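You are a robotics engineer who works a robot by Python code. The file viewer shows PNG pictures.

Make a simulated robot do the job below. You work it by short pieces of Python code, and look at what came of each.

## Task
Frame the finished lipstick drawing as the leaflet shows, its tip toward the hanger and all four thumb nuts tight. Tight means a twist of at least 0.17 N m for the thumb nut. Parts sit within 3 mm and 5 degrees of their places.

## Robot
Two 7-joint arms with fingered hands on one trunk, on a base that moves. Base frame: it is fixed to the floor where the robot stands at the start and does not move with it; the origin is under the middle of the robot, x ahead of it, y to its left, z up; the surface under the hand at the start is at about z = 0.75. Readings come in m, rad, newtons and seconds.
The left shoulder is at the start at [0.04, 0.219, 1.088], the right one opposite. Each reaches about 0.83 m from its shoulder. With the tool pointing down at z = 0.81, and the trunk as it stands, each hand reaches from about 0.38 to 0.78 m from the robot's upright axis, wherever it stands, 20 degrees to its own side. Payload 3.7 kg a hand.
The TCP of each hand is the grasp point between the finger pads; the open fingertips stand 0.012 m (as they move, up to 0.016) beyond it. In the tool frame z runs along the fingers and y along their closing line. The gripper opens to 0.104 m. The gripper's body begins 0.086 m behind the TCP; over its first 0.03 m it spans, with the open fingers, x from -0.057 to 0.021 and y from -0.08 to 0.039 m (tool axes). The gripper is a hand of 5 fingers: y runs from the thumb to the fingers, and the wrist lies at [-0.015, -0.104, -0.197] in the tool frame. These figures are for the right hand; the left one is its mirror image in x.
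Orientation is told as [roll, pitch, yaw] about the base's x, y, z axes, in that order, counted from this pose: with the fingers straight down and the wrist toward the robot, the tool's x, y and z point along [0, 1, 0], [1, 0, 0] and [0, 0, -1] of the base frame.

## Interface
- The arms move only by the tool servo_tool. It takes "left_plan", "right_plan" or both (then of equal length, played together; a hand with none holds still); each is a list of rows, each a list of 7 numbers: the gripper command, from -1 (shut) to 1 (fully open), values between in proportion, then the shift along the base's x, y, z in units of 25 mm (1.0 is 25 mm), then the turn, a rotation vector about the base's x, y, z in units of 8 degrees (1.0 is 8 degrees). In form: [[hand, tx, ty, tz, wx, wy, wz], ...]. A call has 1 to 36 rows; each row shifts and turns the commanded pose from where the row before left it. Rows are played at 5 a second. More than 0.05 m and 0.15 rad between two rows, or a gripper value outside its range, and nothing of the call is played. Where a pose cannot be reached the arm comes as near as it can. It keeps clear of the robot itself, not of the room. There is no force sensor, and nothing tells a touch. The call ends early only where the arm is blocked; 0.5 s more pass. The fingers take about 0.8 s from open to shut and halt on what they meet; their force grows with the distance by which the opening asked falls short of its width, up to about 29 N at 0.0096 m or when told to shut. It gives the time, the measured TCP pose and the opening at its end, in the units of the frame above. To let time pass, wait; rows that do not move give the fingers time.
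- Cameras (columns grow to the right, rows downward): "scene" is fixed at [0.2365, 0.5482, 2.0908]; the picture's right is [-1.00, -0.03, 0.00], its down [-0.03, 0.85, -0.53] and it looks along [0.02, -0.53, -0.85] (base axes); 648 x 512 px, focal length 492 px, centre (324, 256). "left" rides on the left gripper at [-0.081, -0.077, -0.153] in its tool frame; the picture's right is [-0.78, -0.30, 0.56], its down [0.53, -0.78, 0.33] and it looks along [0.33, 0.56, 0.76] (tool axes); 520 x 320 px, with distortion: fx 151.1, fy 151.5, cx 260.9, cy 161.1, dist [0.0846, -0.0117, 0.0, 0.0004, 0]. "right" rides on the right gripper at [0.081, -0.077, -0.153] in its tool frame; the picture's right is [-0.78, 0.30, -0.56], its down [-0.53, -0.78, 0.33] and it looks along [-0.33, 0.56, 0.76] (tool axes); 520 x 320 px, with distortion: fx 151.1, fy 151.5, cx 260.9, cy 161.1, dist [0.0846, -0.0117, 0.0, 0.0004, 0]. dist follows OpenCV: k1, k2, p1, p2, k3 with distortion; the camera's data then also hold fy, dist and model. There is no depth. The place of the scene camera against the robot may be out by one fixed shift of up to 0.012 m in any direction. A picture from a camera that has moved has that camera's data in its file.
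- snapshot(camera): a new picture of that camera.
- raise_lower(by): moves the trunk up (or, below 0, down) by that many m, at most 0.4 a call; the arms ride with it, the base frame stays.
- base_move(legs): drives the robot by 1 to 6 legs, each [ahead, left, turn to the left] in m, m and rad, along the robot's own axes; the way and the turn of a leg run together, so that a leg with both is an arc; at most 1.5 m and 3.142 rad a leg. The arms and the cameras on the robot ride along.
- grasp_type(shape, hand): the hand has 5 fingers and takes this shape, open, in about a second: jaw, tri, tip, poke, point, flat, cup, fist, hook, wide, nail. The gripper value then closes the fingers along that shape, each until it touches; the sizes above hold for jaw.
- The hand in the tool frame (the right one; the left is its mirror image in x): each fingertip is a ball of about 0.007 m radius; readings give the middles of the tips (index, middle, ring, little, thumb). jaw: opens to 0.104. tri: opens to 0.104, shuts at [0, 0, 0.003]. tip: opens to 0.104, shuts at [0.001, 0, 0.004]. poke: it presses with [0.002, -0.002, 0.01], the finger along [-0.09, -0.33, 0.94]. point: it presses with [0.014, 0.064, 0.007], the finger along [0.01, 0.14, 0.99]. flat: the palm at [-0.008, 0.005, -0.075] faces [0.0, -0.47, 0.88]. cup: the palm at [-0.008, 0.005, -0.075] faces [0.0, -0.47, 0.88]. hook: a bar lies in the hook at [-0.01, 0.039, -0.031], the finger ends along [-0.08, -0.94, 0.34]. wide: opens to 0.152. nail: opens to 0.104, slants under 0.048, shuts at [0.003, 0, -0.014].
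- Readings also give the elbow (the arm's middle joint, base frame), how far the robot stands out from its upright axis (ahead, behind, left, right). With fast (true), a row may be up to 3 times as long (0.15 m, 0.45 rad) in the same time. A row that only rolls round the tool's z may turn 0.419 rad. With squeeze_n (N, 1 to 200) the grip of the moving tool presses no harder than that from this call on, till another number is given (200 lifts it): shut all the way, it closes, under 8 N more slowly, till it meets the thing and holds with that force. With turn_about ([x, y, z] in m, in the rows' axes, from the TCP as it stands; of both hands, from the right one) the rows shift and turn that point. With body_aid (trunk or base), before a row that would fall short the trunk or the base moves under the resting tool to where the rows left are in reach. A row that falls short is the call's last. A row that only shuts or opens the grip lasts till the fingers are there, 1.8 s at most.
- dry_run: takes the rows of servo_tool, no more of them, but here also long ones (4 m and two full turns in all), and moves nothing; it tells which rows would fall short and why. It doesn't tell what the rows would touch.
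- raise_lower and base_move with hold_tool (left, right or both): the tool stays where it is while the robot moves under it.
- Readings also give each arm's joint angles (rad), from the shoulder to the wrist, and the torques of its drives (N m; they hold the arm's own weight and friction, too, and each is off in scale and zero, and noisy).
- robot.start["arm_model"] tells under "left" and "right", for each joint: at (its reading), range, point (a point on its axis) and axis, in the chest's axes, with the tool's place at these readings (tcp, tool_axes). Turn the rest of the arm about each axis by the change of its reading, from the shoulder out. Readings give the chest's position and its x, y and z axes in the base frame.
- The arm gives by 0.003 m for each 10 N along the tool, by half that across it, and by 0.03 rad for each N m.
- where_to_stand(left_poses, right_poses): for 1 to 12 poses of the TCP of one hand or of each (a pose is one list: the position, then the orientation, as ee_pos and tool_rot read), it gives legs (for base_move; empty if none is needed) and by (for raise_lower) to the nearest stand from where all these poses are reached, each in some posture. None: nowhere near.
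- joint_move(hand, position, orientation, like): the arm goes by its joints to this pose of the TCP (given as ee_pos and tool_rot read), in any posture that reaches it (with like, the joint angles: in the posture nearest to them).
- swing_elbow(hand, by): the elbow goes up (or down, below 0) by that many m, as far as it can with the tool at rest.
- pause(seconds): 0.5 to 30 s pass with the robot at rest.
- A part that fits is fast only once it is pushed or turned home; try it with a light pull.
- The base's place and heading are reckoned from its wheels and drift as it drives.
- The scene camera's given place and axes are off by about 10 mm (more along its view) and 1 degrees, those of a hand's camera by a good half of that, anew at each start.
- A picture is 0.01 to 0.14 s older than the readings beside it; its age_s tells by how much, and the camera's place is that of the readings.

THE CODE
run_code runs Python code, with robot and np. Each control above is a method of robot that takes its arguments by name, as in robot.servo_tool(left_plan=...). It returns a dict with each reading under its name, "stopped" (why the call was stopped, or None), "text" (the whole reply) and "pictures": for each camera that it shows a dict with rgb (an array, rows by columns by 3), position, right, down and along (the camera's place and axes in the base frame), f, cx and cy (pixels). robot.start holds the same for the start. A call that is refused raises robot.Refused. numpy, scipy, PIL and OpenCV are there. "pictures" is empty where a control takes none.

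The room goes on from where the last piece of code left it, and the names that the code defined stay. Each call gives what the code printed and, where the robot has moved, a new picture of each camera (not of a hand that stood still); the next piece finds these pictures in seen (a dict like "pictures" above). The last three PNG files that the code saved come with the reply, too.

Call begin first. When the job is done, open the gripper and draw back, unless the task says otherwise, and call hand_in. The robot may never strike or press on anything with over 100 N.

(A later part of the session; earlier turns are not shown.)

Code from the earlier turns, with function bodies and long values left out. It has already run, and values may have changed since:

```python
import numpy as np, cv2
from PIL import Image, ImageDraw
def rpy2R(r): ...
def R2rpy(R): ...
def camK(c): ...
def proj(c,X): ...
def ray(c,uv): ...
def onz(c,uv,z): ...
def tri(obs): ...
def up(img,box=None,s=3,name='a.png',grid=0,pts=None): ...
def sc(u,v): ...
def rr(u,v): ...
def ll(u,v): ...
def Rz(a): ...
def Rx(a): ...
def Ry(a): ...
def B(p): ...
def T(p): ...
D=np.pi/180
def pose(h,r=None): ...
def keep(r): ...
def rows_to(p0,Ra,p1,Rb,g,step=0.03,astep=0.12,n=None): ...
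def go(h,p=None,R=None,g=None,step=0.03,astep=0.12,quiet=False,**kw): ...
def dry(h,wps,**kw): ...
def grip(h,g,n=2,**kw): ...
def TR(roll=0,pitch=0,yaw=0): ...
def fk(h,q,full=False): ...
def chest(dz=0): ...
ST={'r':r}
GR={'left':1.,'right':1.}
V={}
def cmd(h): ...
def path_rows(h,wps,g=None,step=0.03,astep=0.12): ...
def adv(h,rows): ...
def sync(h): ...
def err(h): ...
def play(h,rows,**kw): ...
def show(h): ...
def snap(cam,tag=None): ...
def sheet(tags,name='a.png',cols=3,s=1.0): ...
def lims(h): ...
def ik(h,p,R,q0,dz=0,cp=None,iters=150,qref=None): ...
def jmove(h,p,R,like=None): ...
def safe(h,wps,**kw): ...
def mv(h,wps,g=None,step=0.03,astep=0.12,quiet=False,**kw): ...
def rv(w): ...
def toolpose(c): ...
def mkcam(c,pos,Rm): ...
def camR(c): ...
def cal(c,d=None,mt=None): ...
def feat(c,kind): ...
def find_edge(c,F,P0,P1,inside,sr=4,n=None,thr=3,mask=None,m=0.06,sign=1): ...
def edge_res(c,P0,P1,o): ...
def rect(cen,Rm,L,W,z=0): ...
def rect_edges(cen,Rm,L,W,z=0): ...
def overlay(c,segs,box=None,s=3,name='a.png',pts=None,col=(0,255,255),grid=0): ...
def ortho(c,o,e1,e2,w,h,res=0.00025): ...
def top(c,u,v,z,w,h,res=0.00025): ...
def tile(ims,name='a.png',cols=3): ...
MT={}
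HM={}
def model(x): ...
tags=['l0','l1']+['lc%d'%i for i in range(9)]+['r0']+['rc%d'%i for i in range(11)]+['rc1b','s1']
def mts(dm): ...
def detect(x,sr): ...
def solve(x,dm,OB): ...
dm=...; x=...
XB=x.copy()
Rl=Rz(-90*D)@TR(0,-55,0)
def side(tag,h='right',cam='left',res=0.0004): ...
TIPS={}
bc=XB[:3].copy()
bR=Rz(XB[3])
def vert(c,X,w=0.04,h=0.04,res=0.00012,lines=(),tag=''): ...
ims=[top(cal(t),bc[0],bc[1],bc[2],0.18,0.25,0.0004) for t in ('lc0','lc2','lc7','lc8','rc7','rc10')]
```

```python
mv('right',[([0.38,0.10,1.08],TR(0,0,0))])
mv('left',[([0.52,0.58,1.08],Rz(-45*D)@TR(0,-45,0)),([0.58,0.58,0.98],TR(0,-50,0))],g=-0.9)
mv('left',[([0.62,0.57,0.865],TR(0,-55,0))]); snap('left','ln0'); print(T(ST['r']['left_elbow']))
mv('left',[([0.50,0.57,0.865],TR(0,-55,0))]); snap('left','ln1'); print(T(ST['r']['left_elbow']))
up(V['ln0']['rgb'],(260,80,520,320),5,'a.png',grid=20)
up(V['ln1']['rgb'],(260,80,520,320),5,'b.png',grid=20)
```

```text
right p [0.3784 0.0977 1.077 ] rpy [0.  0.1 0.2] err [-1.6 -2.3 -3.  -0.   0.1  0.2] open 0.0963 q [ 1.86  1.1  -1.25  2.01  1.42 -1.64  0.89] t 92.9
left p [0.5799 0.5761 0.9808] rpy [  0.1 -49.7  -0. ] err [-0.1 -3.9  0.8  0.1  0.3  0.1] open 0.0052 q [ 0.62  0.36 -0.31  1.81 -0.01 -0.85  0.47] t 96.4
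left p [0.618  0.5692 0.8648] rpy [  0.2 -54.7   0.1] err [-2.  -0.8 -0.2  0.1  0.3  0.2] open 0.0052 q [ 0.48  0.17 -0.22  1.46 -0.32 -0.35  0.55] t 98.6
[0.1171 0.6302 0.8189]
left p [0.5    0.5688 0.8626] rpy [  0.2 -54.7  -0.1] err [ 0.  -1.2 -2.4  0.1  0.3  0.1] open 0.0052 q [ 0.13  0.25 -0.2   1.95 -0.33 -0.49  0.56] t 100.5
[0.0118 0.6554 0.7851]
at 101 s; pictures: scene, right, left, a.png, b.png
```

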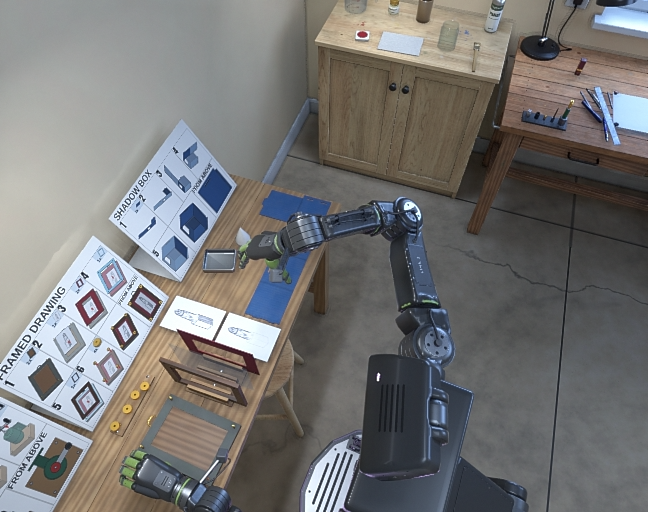

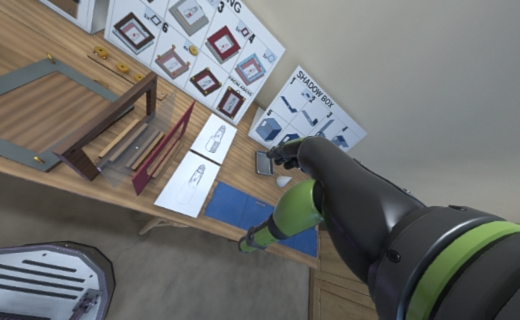

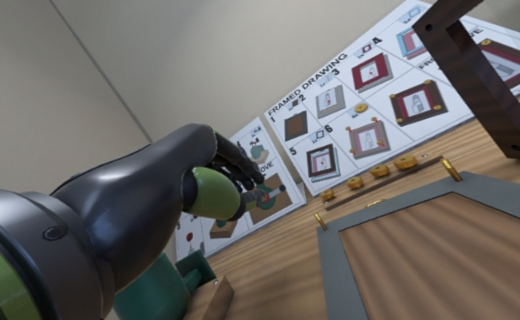

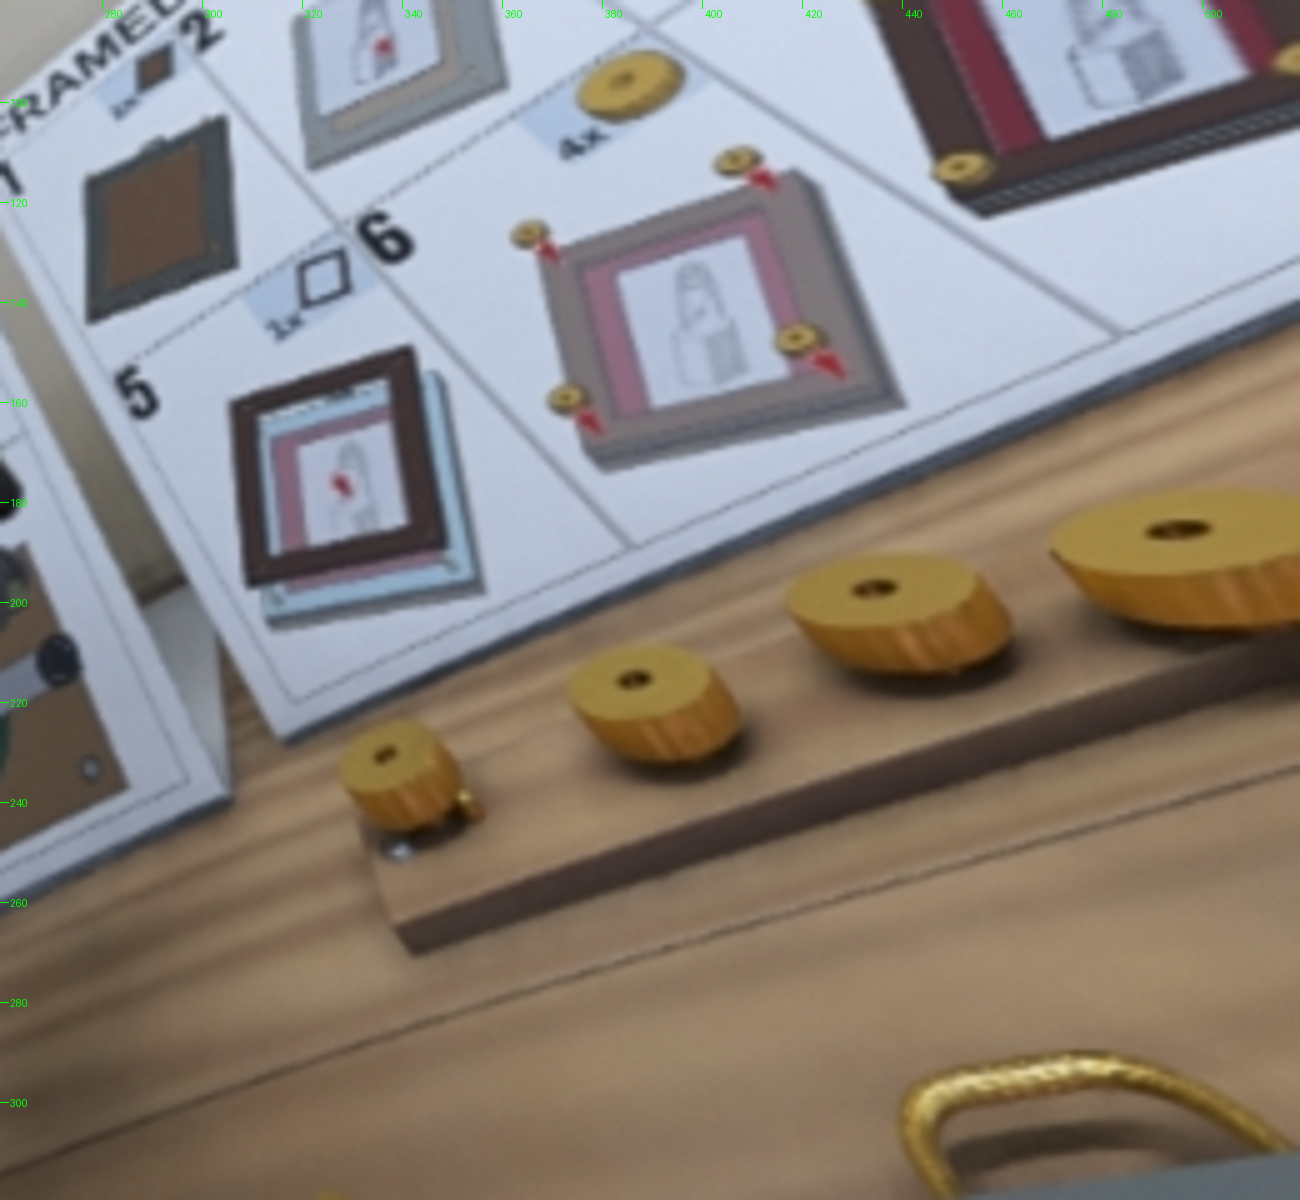

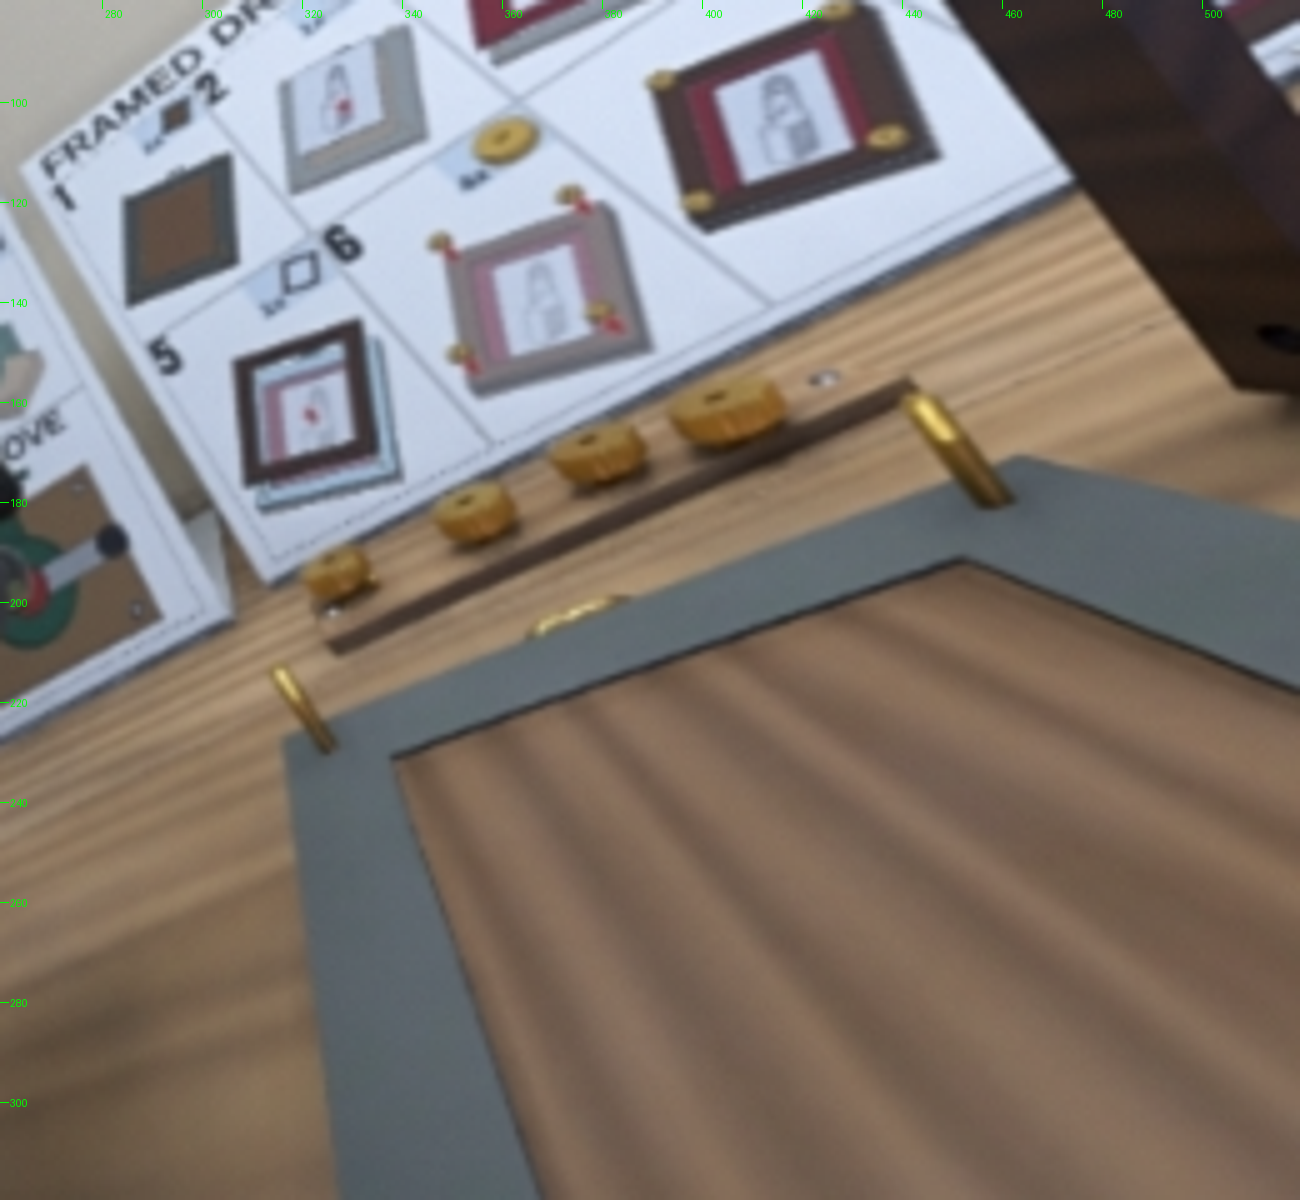

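```python
mv('left',[([0.38,0.57,0.85],TR(0,-55,0))]); snap('left','ln2'); print(T(ST['r']['left_elbow']))
mv('left',[([0.38,0.52,0.85],Rz(-15*D)@TR(0,-55,0))]); snap('left','ln3'); print(T(ST['r']['left_elbow']))
mv('right',[([0.38,0.02,0.98],TR(0,-40,0)),([0.37,0.03,0.83],TR(0,-60,0))],g=-0.9); snap('right','rn0'); print(T(ST['r']['right_elbow']))
up(V['ln2']['rgb'],(260,80,520,320),5,'a.png',grid=20)
up(V['ln3']['rgb'],(260,40,520,320),5,'b.png',grid=20)
up(V['rn0']['rgb'],(0,40,280,320),5,'c.png',grid=20)
```

```text
left p [0.3818 0.5659 0.8496] rpy [  0.2 -54.8  -0.1] err [ 1.8 -4.1 -0.4  0.1  0.2  0.1] open 0.0052 q [-0.28  0.22 -0.13  2.27 -0.42 -0.43  0.55] t 105.1
[-0.1111  0.6432  0.7862]
left p [0.3813 0.5179 0.8502] rpy [ -0.2 -55.  -14.8] err [ 1.3 -2.1  0.2 -0.1  0.   0.1] open 0.0052 q [-0.2   0.44 -0.24  2.25 -0.22 -0.35  0.58] t 106.7
[-0.0861  0.7072  0.802 ]
right p [0.3678 0.0308 0.8312] rpy [  0.1 -59.8  -0.1] err [-2.2  0.8  1.2  0.   0.2 -0. ] open 0.0053 q [ 1.09  1.37 -2.09  2.13 -1.17 -1.32  2.37] t 110.1
[ 0.0374 -0.1677  1.042 ]
at 110 s; pictures: scene, right, left, a.png, b.png, c.png
```

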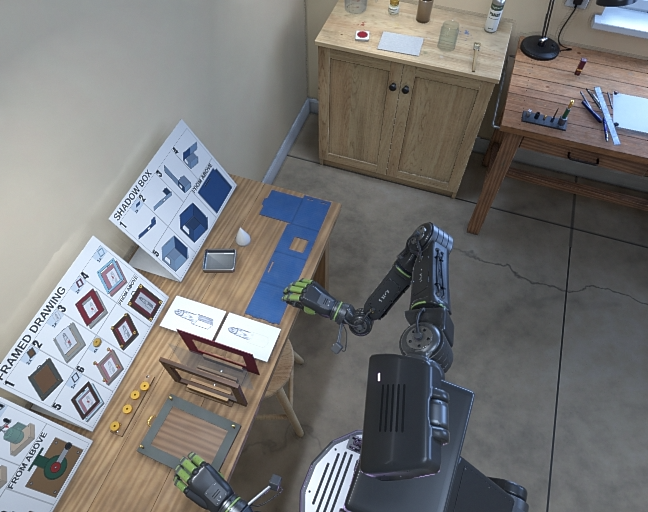

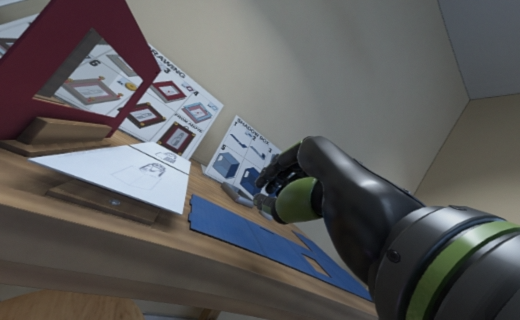

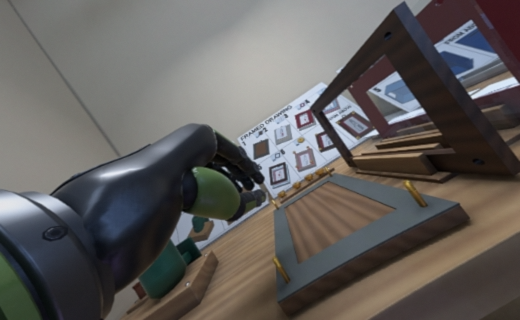

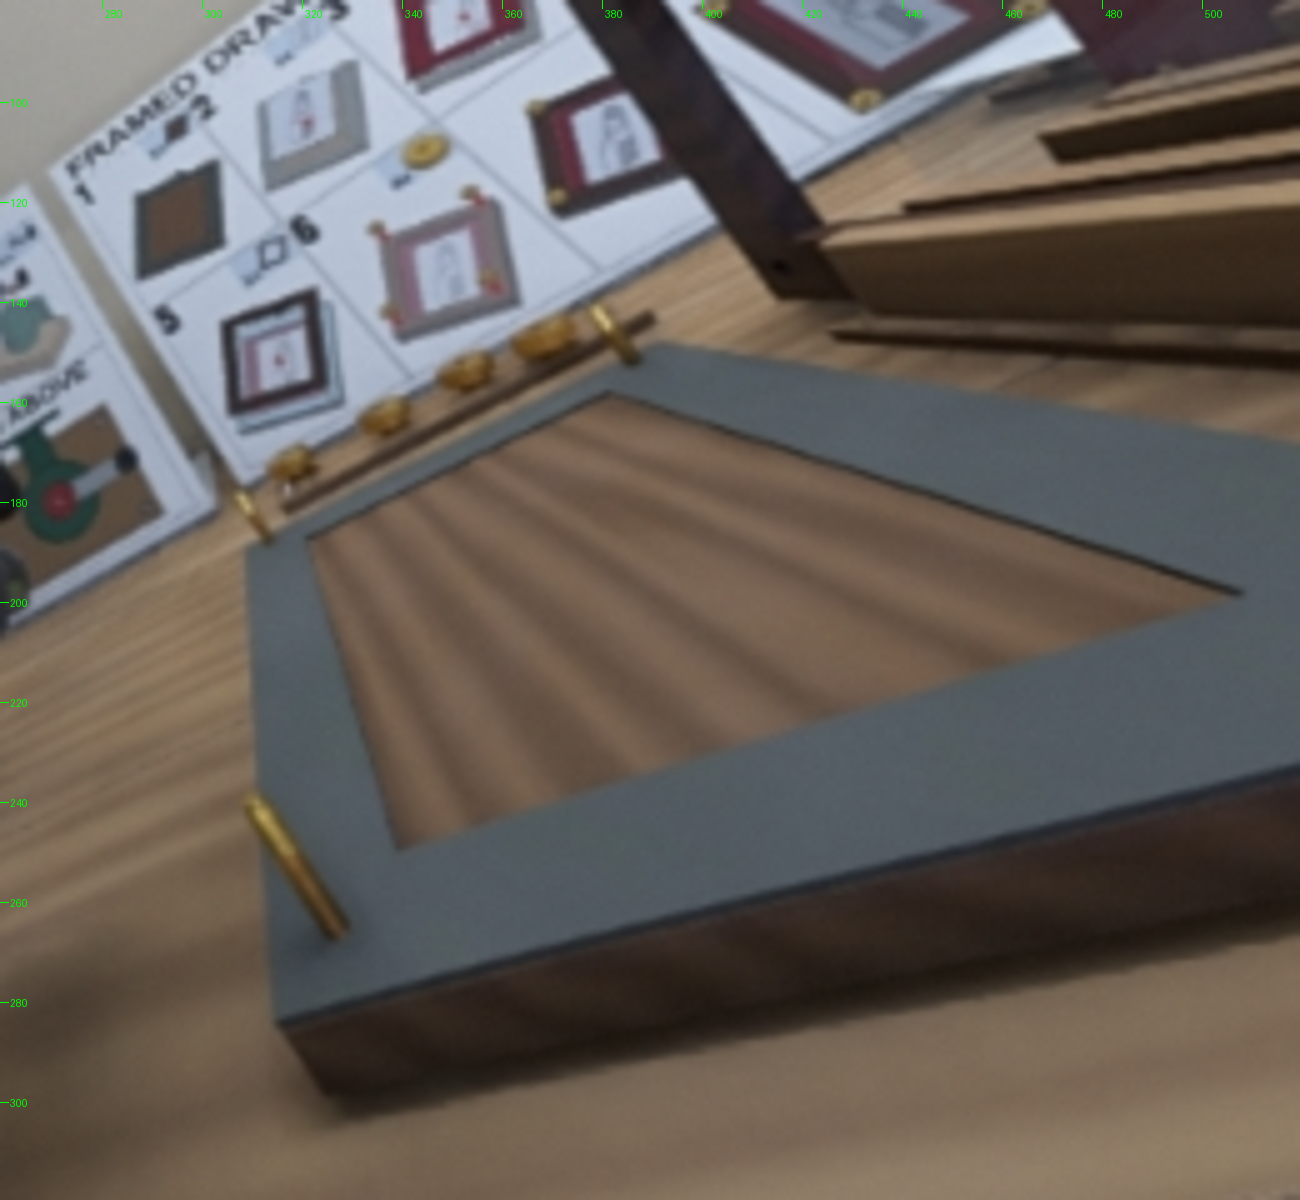

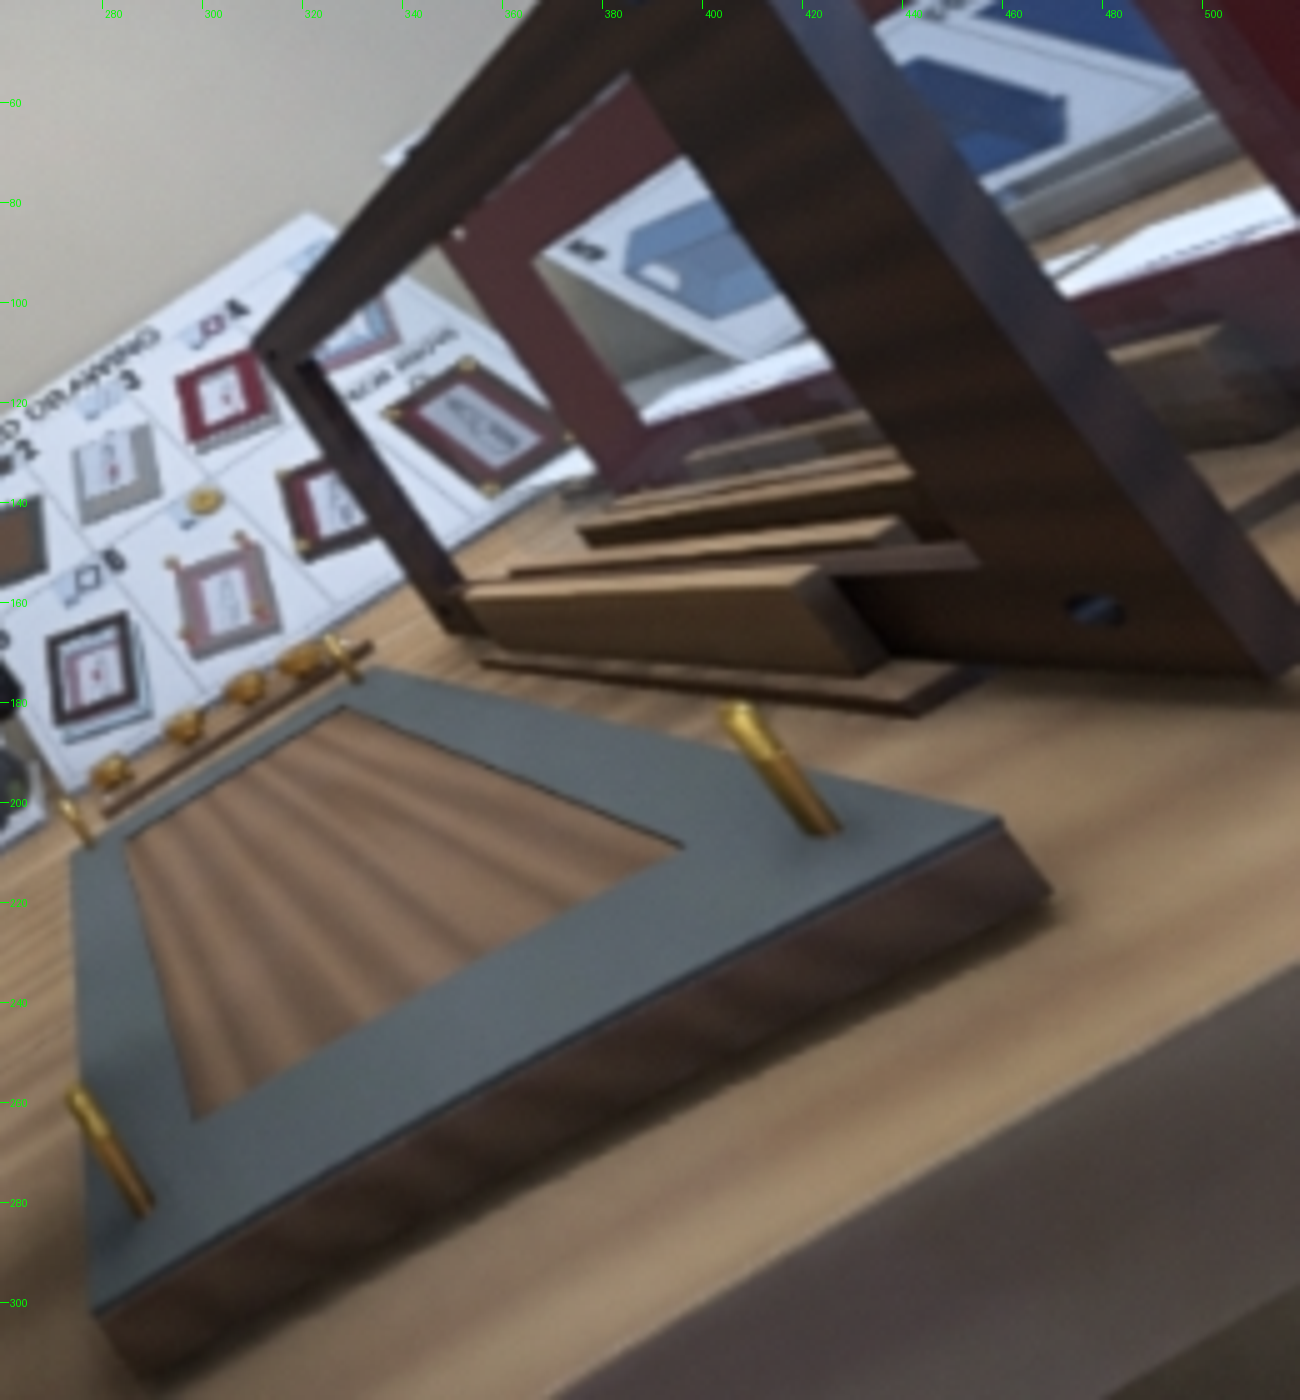

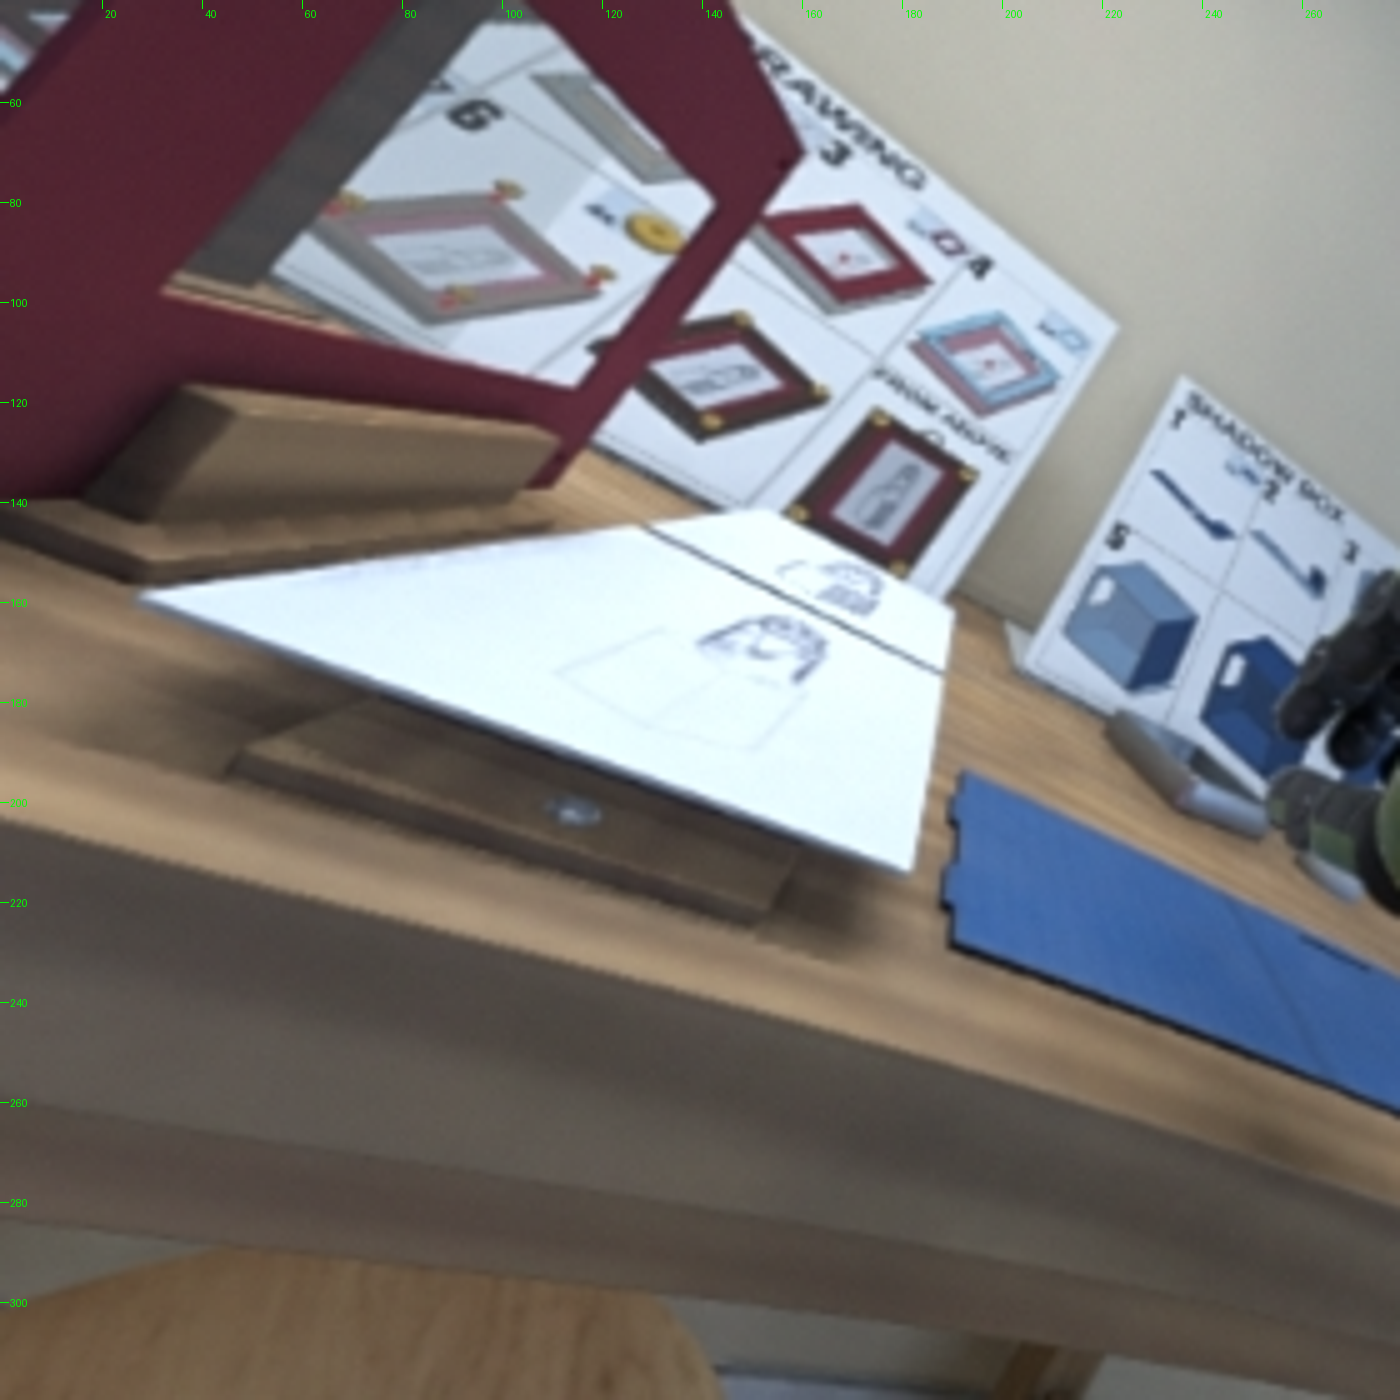

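```python
new=['ln0','ln1','ln2','ln3','rn0']
for t in new: V[t]['d']=np.zeros(6)
tags=tags+new
def detect(x,sr):
    E=model(x); OB={}
    for t in tags:
        c=cal(t); F={k:feat(c,k) for k in ('grey','white')}; ob=[]
        for j,(nm,kind,P0,P1,ins) in enumerate(E):
            if nm=='card' and (c['cam']=='left' or t in('rc5','rc6','rc7','rc8','rc9','rc10','r0')): continue
            if nm!='card' and t in ('rc1','rc2','rc3','rc4','rc1b','rn0'): continue
            if nm=='bo' and np.dot(c['position']-P0,ins)<-0.01 and t not in new: continue
            if t=='rn0' and j in (8,10,12): continue
            o=find_edge(c,F[kind],P0,P1,ins,sr=sr,n=16,thr=3 if kind=='grey' else 20,mask=HM[c['cam']])
            if len(o)>=3: ob.append((j,o))
        OB[t]=ob
    return OB
x=XB.copy()
for sr in (4,2.5):
    OB=detect(x,sr); x,dm,rms,sd=solve(x,dm,OB); MT.update(mts(dm)); print(sr,rms,x); print(dm)
print(sd*1000); XB=x.copy(); bc=XB[:3].copy(); bR=Rz(XB[3])
E=model(x)
for t in new:
    c=cal(t); rr_=np.concatenate([edge_res(c,E[j][2],E[j][3],o) for j,o in OB[t]])
    print(t,len(rr_),np.round(np.median(np.abs(rr_)),2),np.round(V[t]['d']*1000,1))
ims=[]
for t,(sx,sy) in (('ln1',(1,-1)),('ln2',(-1,1)),('ln3',(-1,-1)),('ln3',(-1,1))):
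    ims.append(vert(cal(t),bc+bR@[sx*0.096,sy*0.068,0.012],tag=t))
ims.append(vert(cal('ln2'),bc+bR@[-0.108,0.08,-0.005],tag='ln2'));ims.append(vert(cal('ln3'),bc+bR@[-0.108,-0.08,-0.005],tag='ln3'))
tile(ims,'a.png',3)
ims=[top(cal(t),0.645,0.46,0.772,0.20,0.07,0.0003) for t in ('lc6','lc7','r1','ln0','rc0','lc0')]
tile(ims,'b.png',2)
```

```text
4 0.6801214423314 [0.4425 0.4673 0.7661 0.0155 0.2166 0.1603 0.1689 0.1086 0.6121 0.1725 0.7704 0.0791 0.4381 0.1586 0.7712 0.0782 0.1652 0.1053]
[[-0.0007 -0.0004  0.0063  0.0003 -0.0058 -0.0153]
 [ 0.0058 -0.001  -0.0081  0.0084 -0.0038  0.0012]
 [ 0.0054  0.0191 -0.0015 -0.0228  0.0084 -0.0001]]
2.5 0.6750839825024577 [0.4426 0.4673 0.7661 0.0155 0.2166 0.1603 0.1689 0.1086 0.6121 0.1725 0.7704 0.0791 0.4381 0.1586 0.7712 0.0782 0.1653 0.1053]
[[-0.0007 -0.0004  0.0063  0.0005 -0.0057 -0.0151]
 [ 0.0058 -0.0011 -0.0081  0.0083 -0.0038  0.0012]
 [ 0.0054  0.0191 -0.0015 -0.0228  0.0083 -0.0002]]
[0.403  0.5705 0.538  1.2918 0.3227 0.2415 0.2538 0.1658 0.5734 0.7078 0.7054 1.572  0.5025 0.6639 0.7013 1.5631 0.2654 0.1763 0.6687 0.5122 0.5753 1.1678
 1.3192 1.4045 0.7543 0.6685 0.6471 1.3783 1.4294 1.3423 4.4663 5.3068 3.3377 3.7804 3.4197 1.5328]
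Traceback (most recent call last):
  File "code21", line 24, in <module>
    c=cal(t); rr_=np.concatenate([edge_res(c,E[j][2],E[j][3],o) for j,o in OB[t]])
                  ~~~~~~~~~~~~~~^^^^^^^^^^^^^^^^^^^^^^^^^^^^^^^^^^^^^^^^^^^^^^^^^^
ValueError: need at least one array to concatenate
at 110 s; pictures: none, as the robot has not moved
```

```python
for t in new:
    c=cal(t); rr_=np.concatenate([edge_res(c,E[j][2],E[j][3],o) for j,o in OB[t]]+[np.zeros(1)])
    print(t,len(rr_),np.round(np.median(np.abs(rr_)),2),np.round(V[t]['d']*1000,1))
ims=[]
for t,(sx,sy) in (('ln1',(1,-1)),('ln2',(-1,1)),('ln3',(-1,-1)),('ln3',(-1,1))):
    ims.append(vert(cal(t),bc+bR@[sx*0.096,sy*0.068,0.012],tag=t))
ims.append(vert(cal('ln2'),bc+bR@[-0.108,0.08,-0.005],tag='ln2'));ims.append(vert(cal('ln3'),bc+bR@[-0.108,-0.08,-0.005],tag='ln3'))
tile(ims,'a.png',3)
ims=[top(cal(t),0.645,0.46,0.772,0.20,0.07,0.0003) for t in ('lc6','lc7','r1','ln0','rc0','lc0')]
tile(ims,'b.png',2)
tile([overlay(cal('rn0'),[(e[2],e[3]) for e in E],(0,100,260,260),4,None),overlay(cal('ln0'),[(e[2],e[3]) for e in E],(260,160,520,320),4,None)],'c.png',1)
```

```text
ln0 1 0.0 [0. 0. 0. 0. 0. 0.]
ln1 56 0.11 [ 0.3  0.  -0.  -0.7 -0.2  0.8]
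ln2 121 0.23 [ 0.7 -0.3 -0.8  2.6  2.6 -0.8]
ln3 113 0.21 [-0.   0.   0.5 -2.2  1.6 -1.1]
rn0 79 0.07 [ 0.5  0.9 -0.1 -1.8  2.1 -0.1]
Traceback (most recent call last):
  File "code22", line 10, in <module>
    ims=[top(cal(t),0.645,0.46,0.772,0.20,0.07,0.0003) for t in ('lc6','lc7','r1','ln0','rc0','lc0')]
             ~~~^^^
KeyError: 'cR'
at 110 s; pictures: a.png
```

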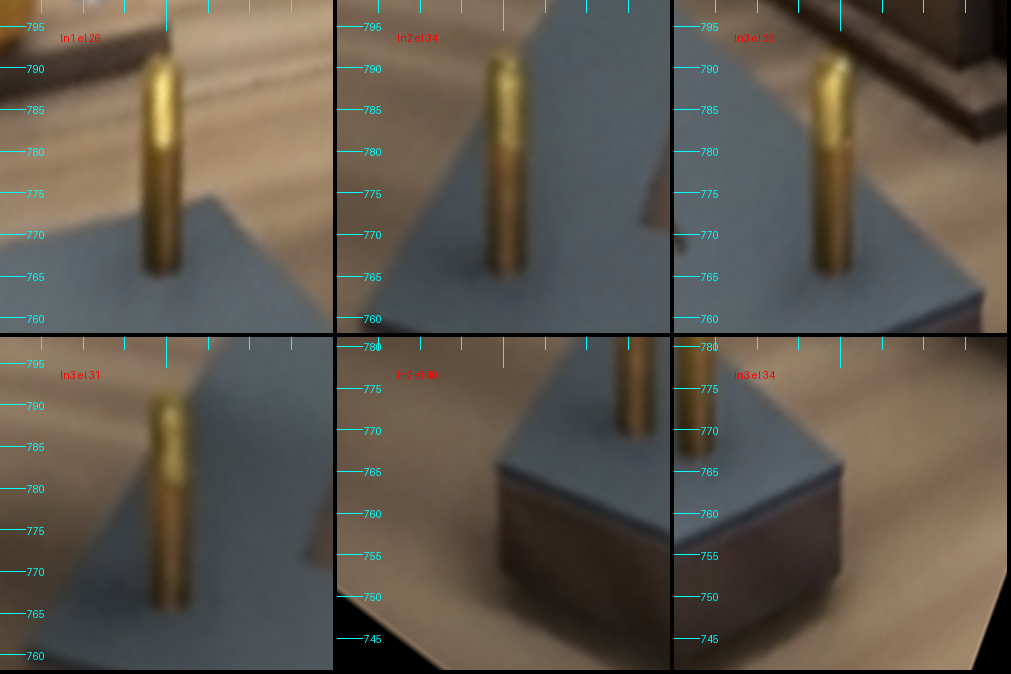

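```python
V['r1']['cp'],V['r1']['cR']=V['r1']['tp'],V['r1']['tR']
ims=[top(cal(t),0.645,0.46,0.772,0.20,0.07,0.0003) for t in ('lc6','lc7','r1','ln0','rc0','lc0')]
tile(ims,'b.png',2)
ya=0.079; e1=np.array([np.cos(ya),np.sin(ya),0]); 
ims=[ortho(cal(t),[0.46,0.251,0.838],e1,[0,0,1],0.27,0.21,0.0006) for t in ('rc3','rn0','rc4')]
ims+=[ortho(cal(t),[0.455,0.352,0.838],-e1,[0,0,1],0.27,0.21,0.0006) for t in ('lc2','lc3','ln3')]
tile(ims,'a.png',3)
ims=[top(cal(t),0.46,0.30,0.918,0.17,0.27,0.0005) for t in ('r0','rc0','rc5','s1','rc4','lc4')]
tile(ims,'c.png',3)
```

```text
at 110 s; pictures: b.png, a.png, c.png
```

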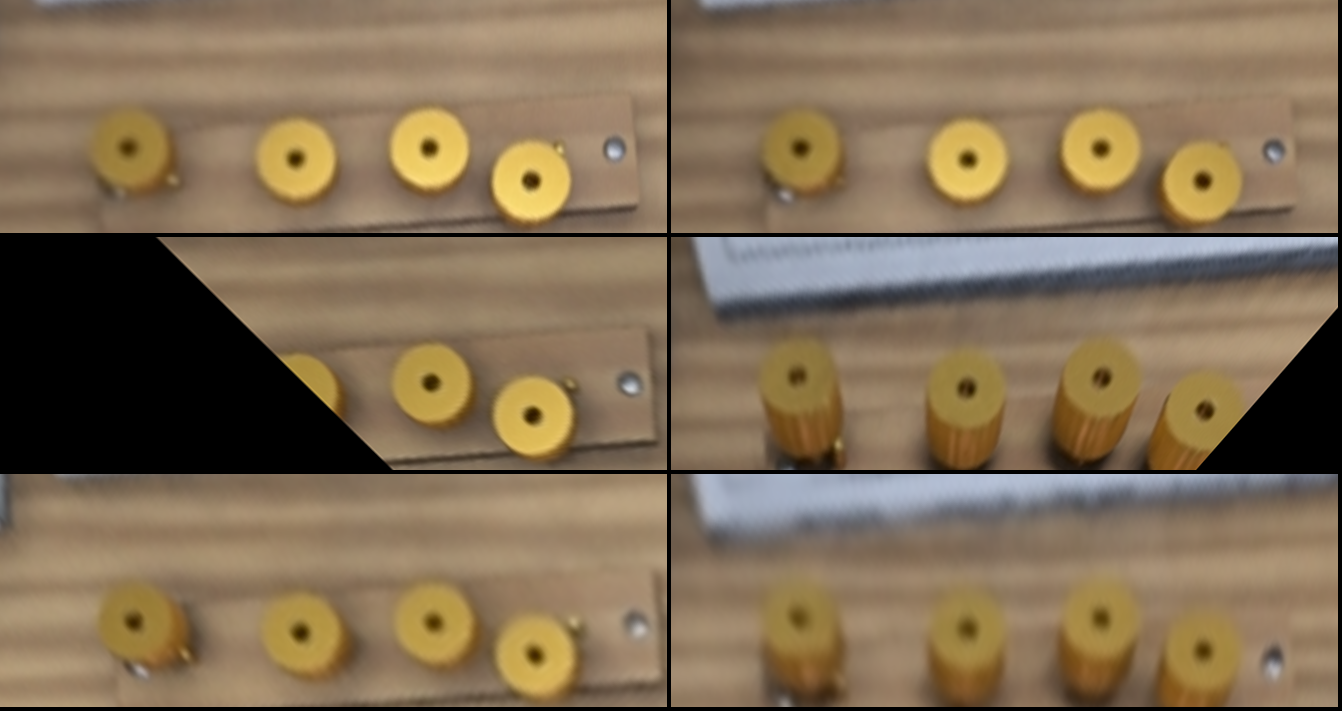

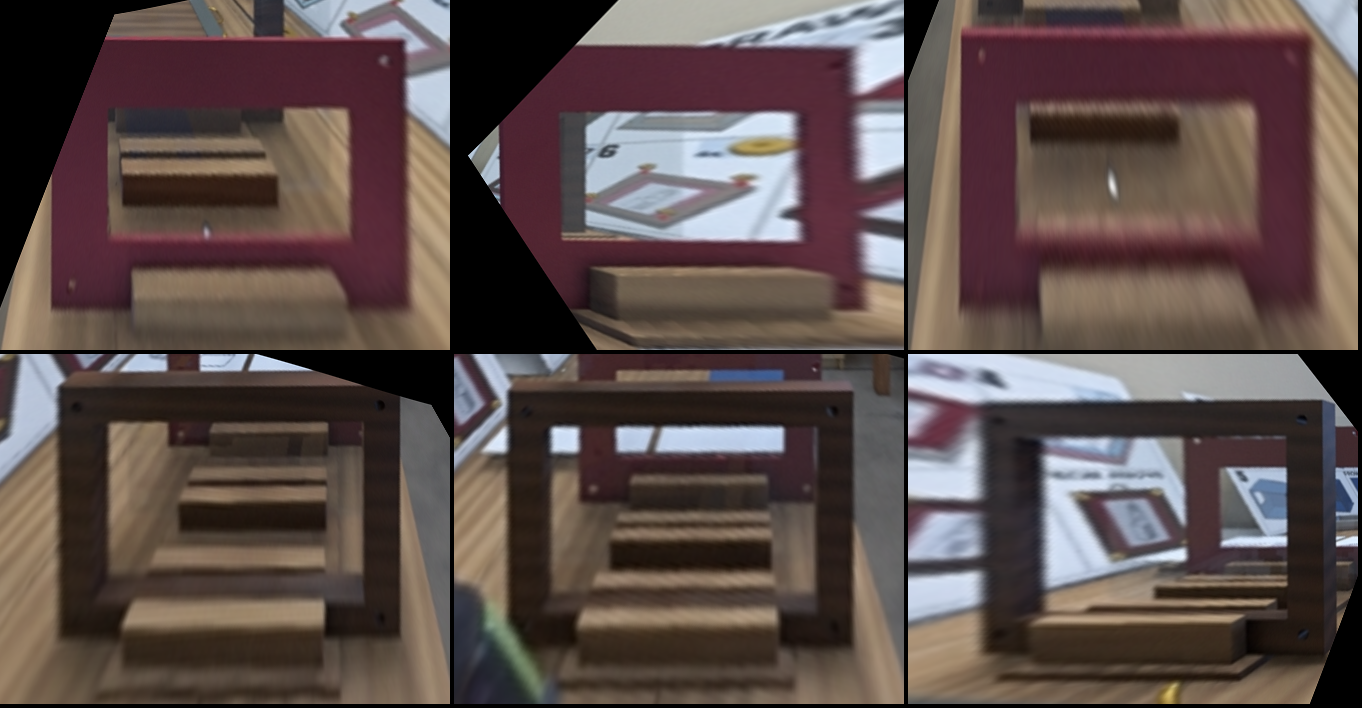

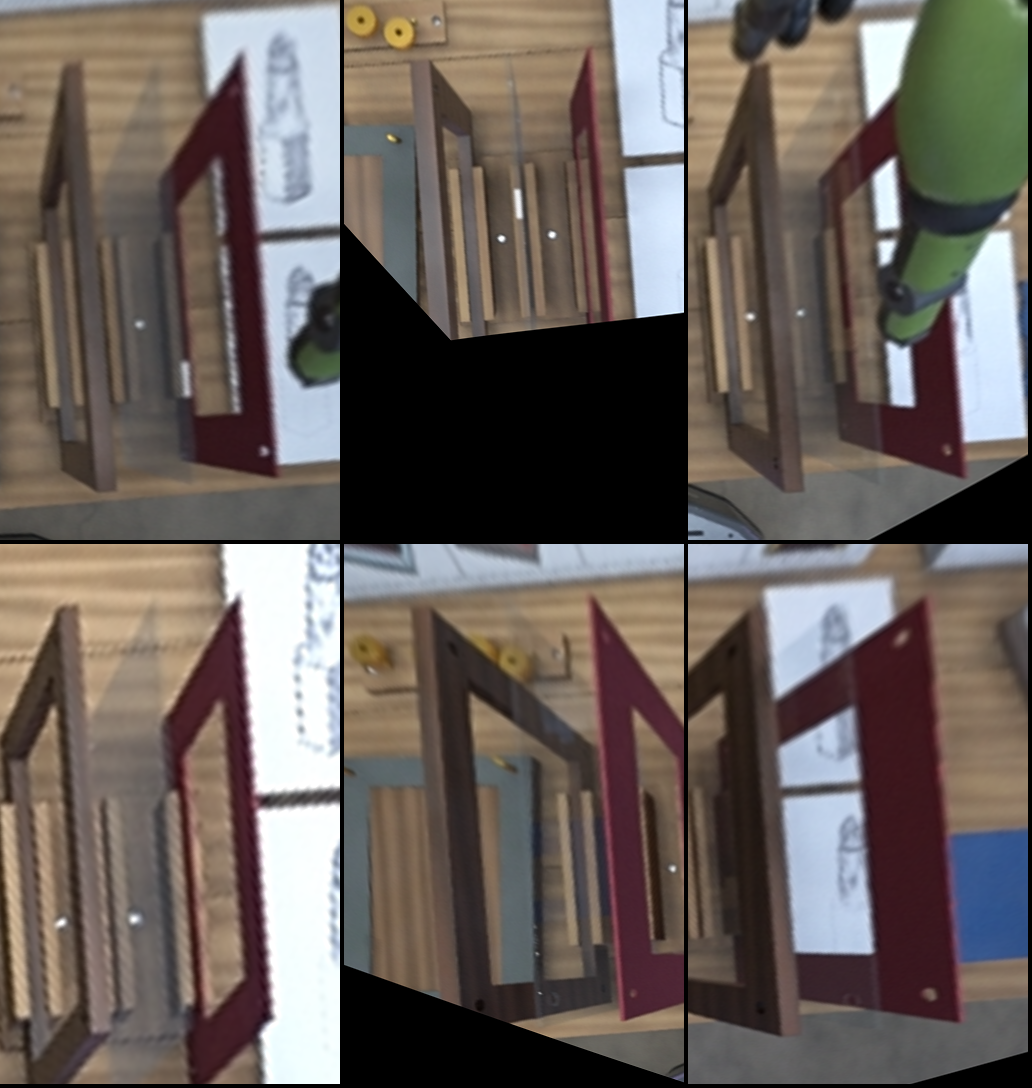

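```python
c=cal('s1')
tile([top(c,0.15,0.3,0.0,1.2,1.0,0.0015),top(c,0.15,0.3,0.22,1.2,1.0,0.0015)],'a.png',2)
print('feet',onz(c,[(302,435),(303,362)],0),'base',onz(c,[(300,495),(303,475),(330,442),(360,430)],0.2), T([*ST['r']['robot x, y, heading'][:2],0]),chest())
qr=[1.3,0.9,-1.1,1.5,1.4,-1.1,-0.5]
for du in (0,0.05,0.10,0.15):
    cp=chest()[0]+[du,0,0]
    for nm,p,R in (('pick',[0.607,0.172,0.771],TR(0,0,94.5)),('place',[0.4376,0.467,0.785],Rx(-8*D)@TR(0,0,91))):
        q,e1_,e2_,el=ik('right',p,R,qr,cp=cp); print(du,nm,np.round(q,2),round(e1_,4),round(e2_,3),el, p+R@[-0.015,-0.104,-0.197])
```

```text
feet [[ 0.2681  0.1897  0.    ]
 [ 0.3947 -0.0965  0.    ]] base [[0.1671 0.4163 0.2   ]
 [0.1843 0.3536 0.2   ]
 [0.14   0.212  0.2   ]
 [0.0541 0.1279 0.2   ]] [-0.0793  0.3568  0.    ] (array([-0.0797,  0.3569,  1.0889]), array([[ 0.9997, -0.0239,  0.0001],
       [ 0.0239,  0.9997, -0.0009],
       [-0.0001,  0.0009,  1.    ]]))
0 pick [ 1.28  0.28 -0.98  0.4   1.62 -1.46 -1.63] 0.0614 0.063 [0.2647 0.0723 1.0111] [0.6301 0.0695 0.968 ]
0 place [ 1.25 -0.01 -1.3   0.95  1.48 -1.2  -0.71] 0.0 0.0 [0.2657 0.1665 0.9949] [0.4544 0.3917 0.9945]
0.05 pick [ 1.36  0.15 -0.87  0.05  1.51 -1.52 -1.81] 0.0194 0.013 [0.3258 0.1124 1.0356] [0.6301 0.0695 0.968 ]
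0.05 place [ 1.22  0.1  -1.35  1.26  1.42 -1.18 -0.49] 0.0 0.0 [0.3137 0.1339 0.9847] [0.4544 0.3917 0.9945]
0.1 pick [ 1.17  0.45 -1.01  0.74  1.7  -1.47 -1.47] 0.0 0.0 [0.3409 0.0222 0.9852] [0.6301 0.0695 0.968 ]
0.1 place [ 1.2   0.16 -1.4   1.49  1.35 -1.17 -0.3 ] 0.0 0.0 [0.3606 0.1137 0.9787] [0.4544 0.3917 0.9945]
0.15 pick [ 1.07  0.64 -1.05  1.14  1.75 -1.38 -1.29] 0.0 0.0 [ 0.3549 -0.0329  0.972 ] [0.6301 0.0695 0.968 ]
0.15 place [ 1.19  0.2  -1.44  1.69  1.27 -1.16 -0.12] 0.0 0.0 [0.4078 0.1023 0.9742] [0.4544 0.3917 0.9945]
at 110 s; pictures: a.png
```

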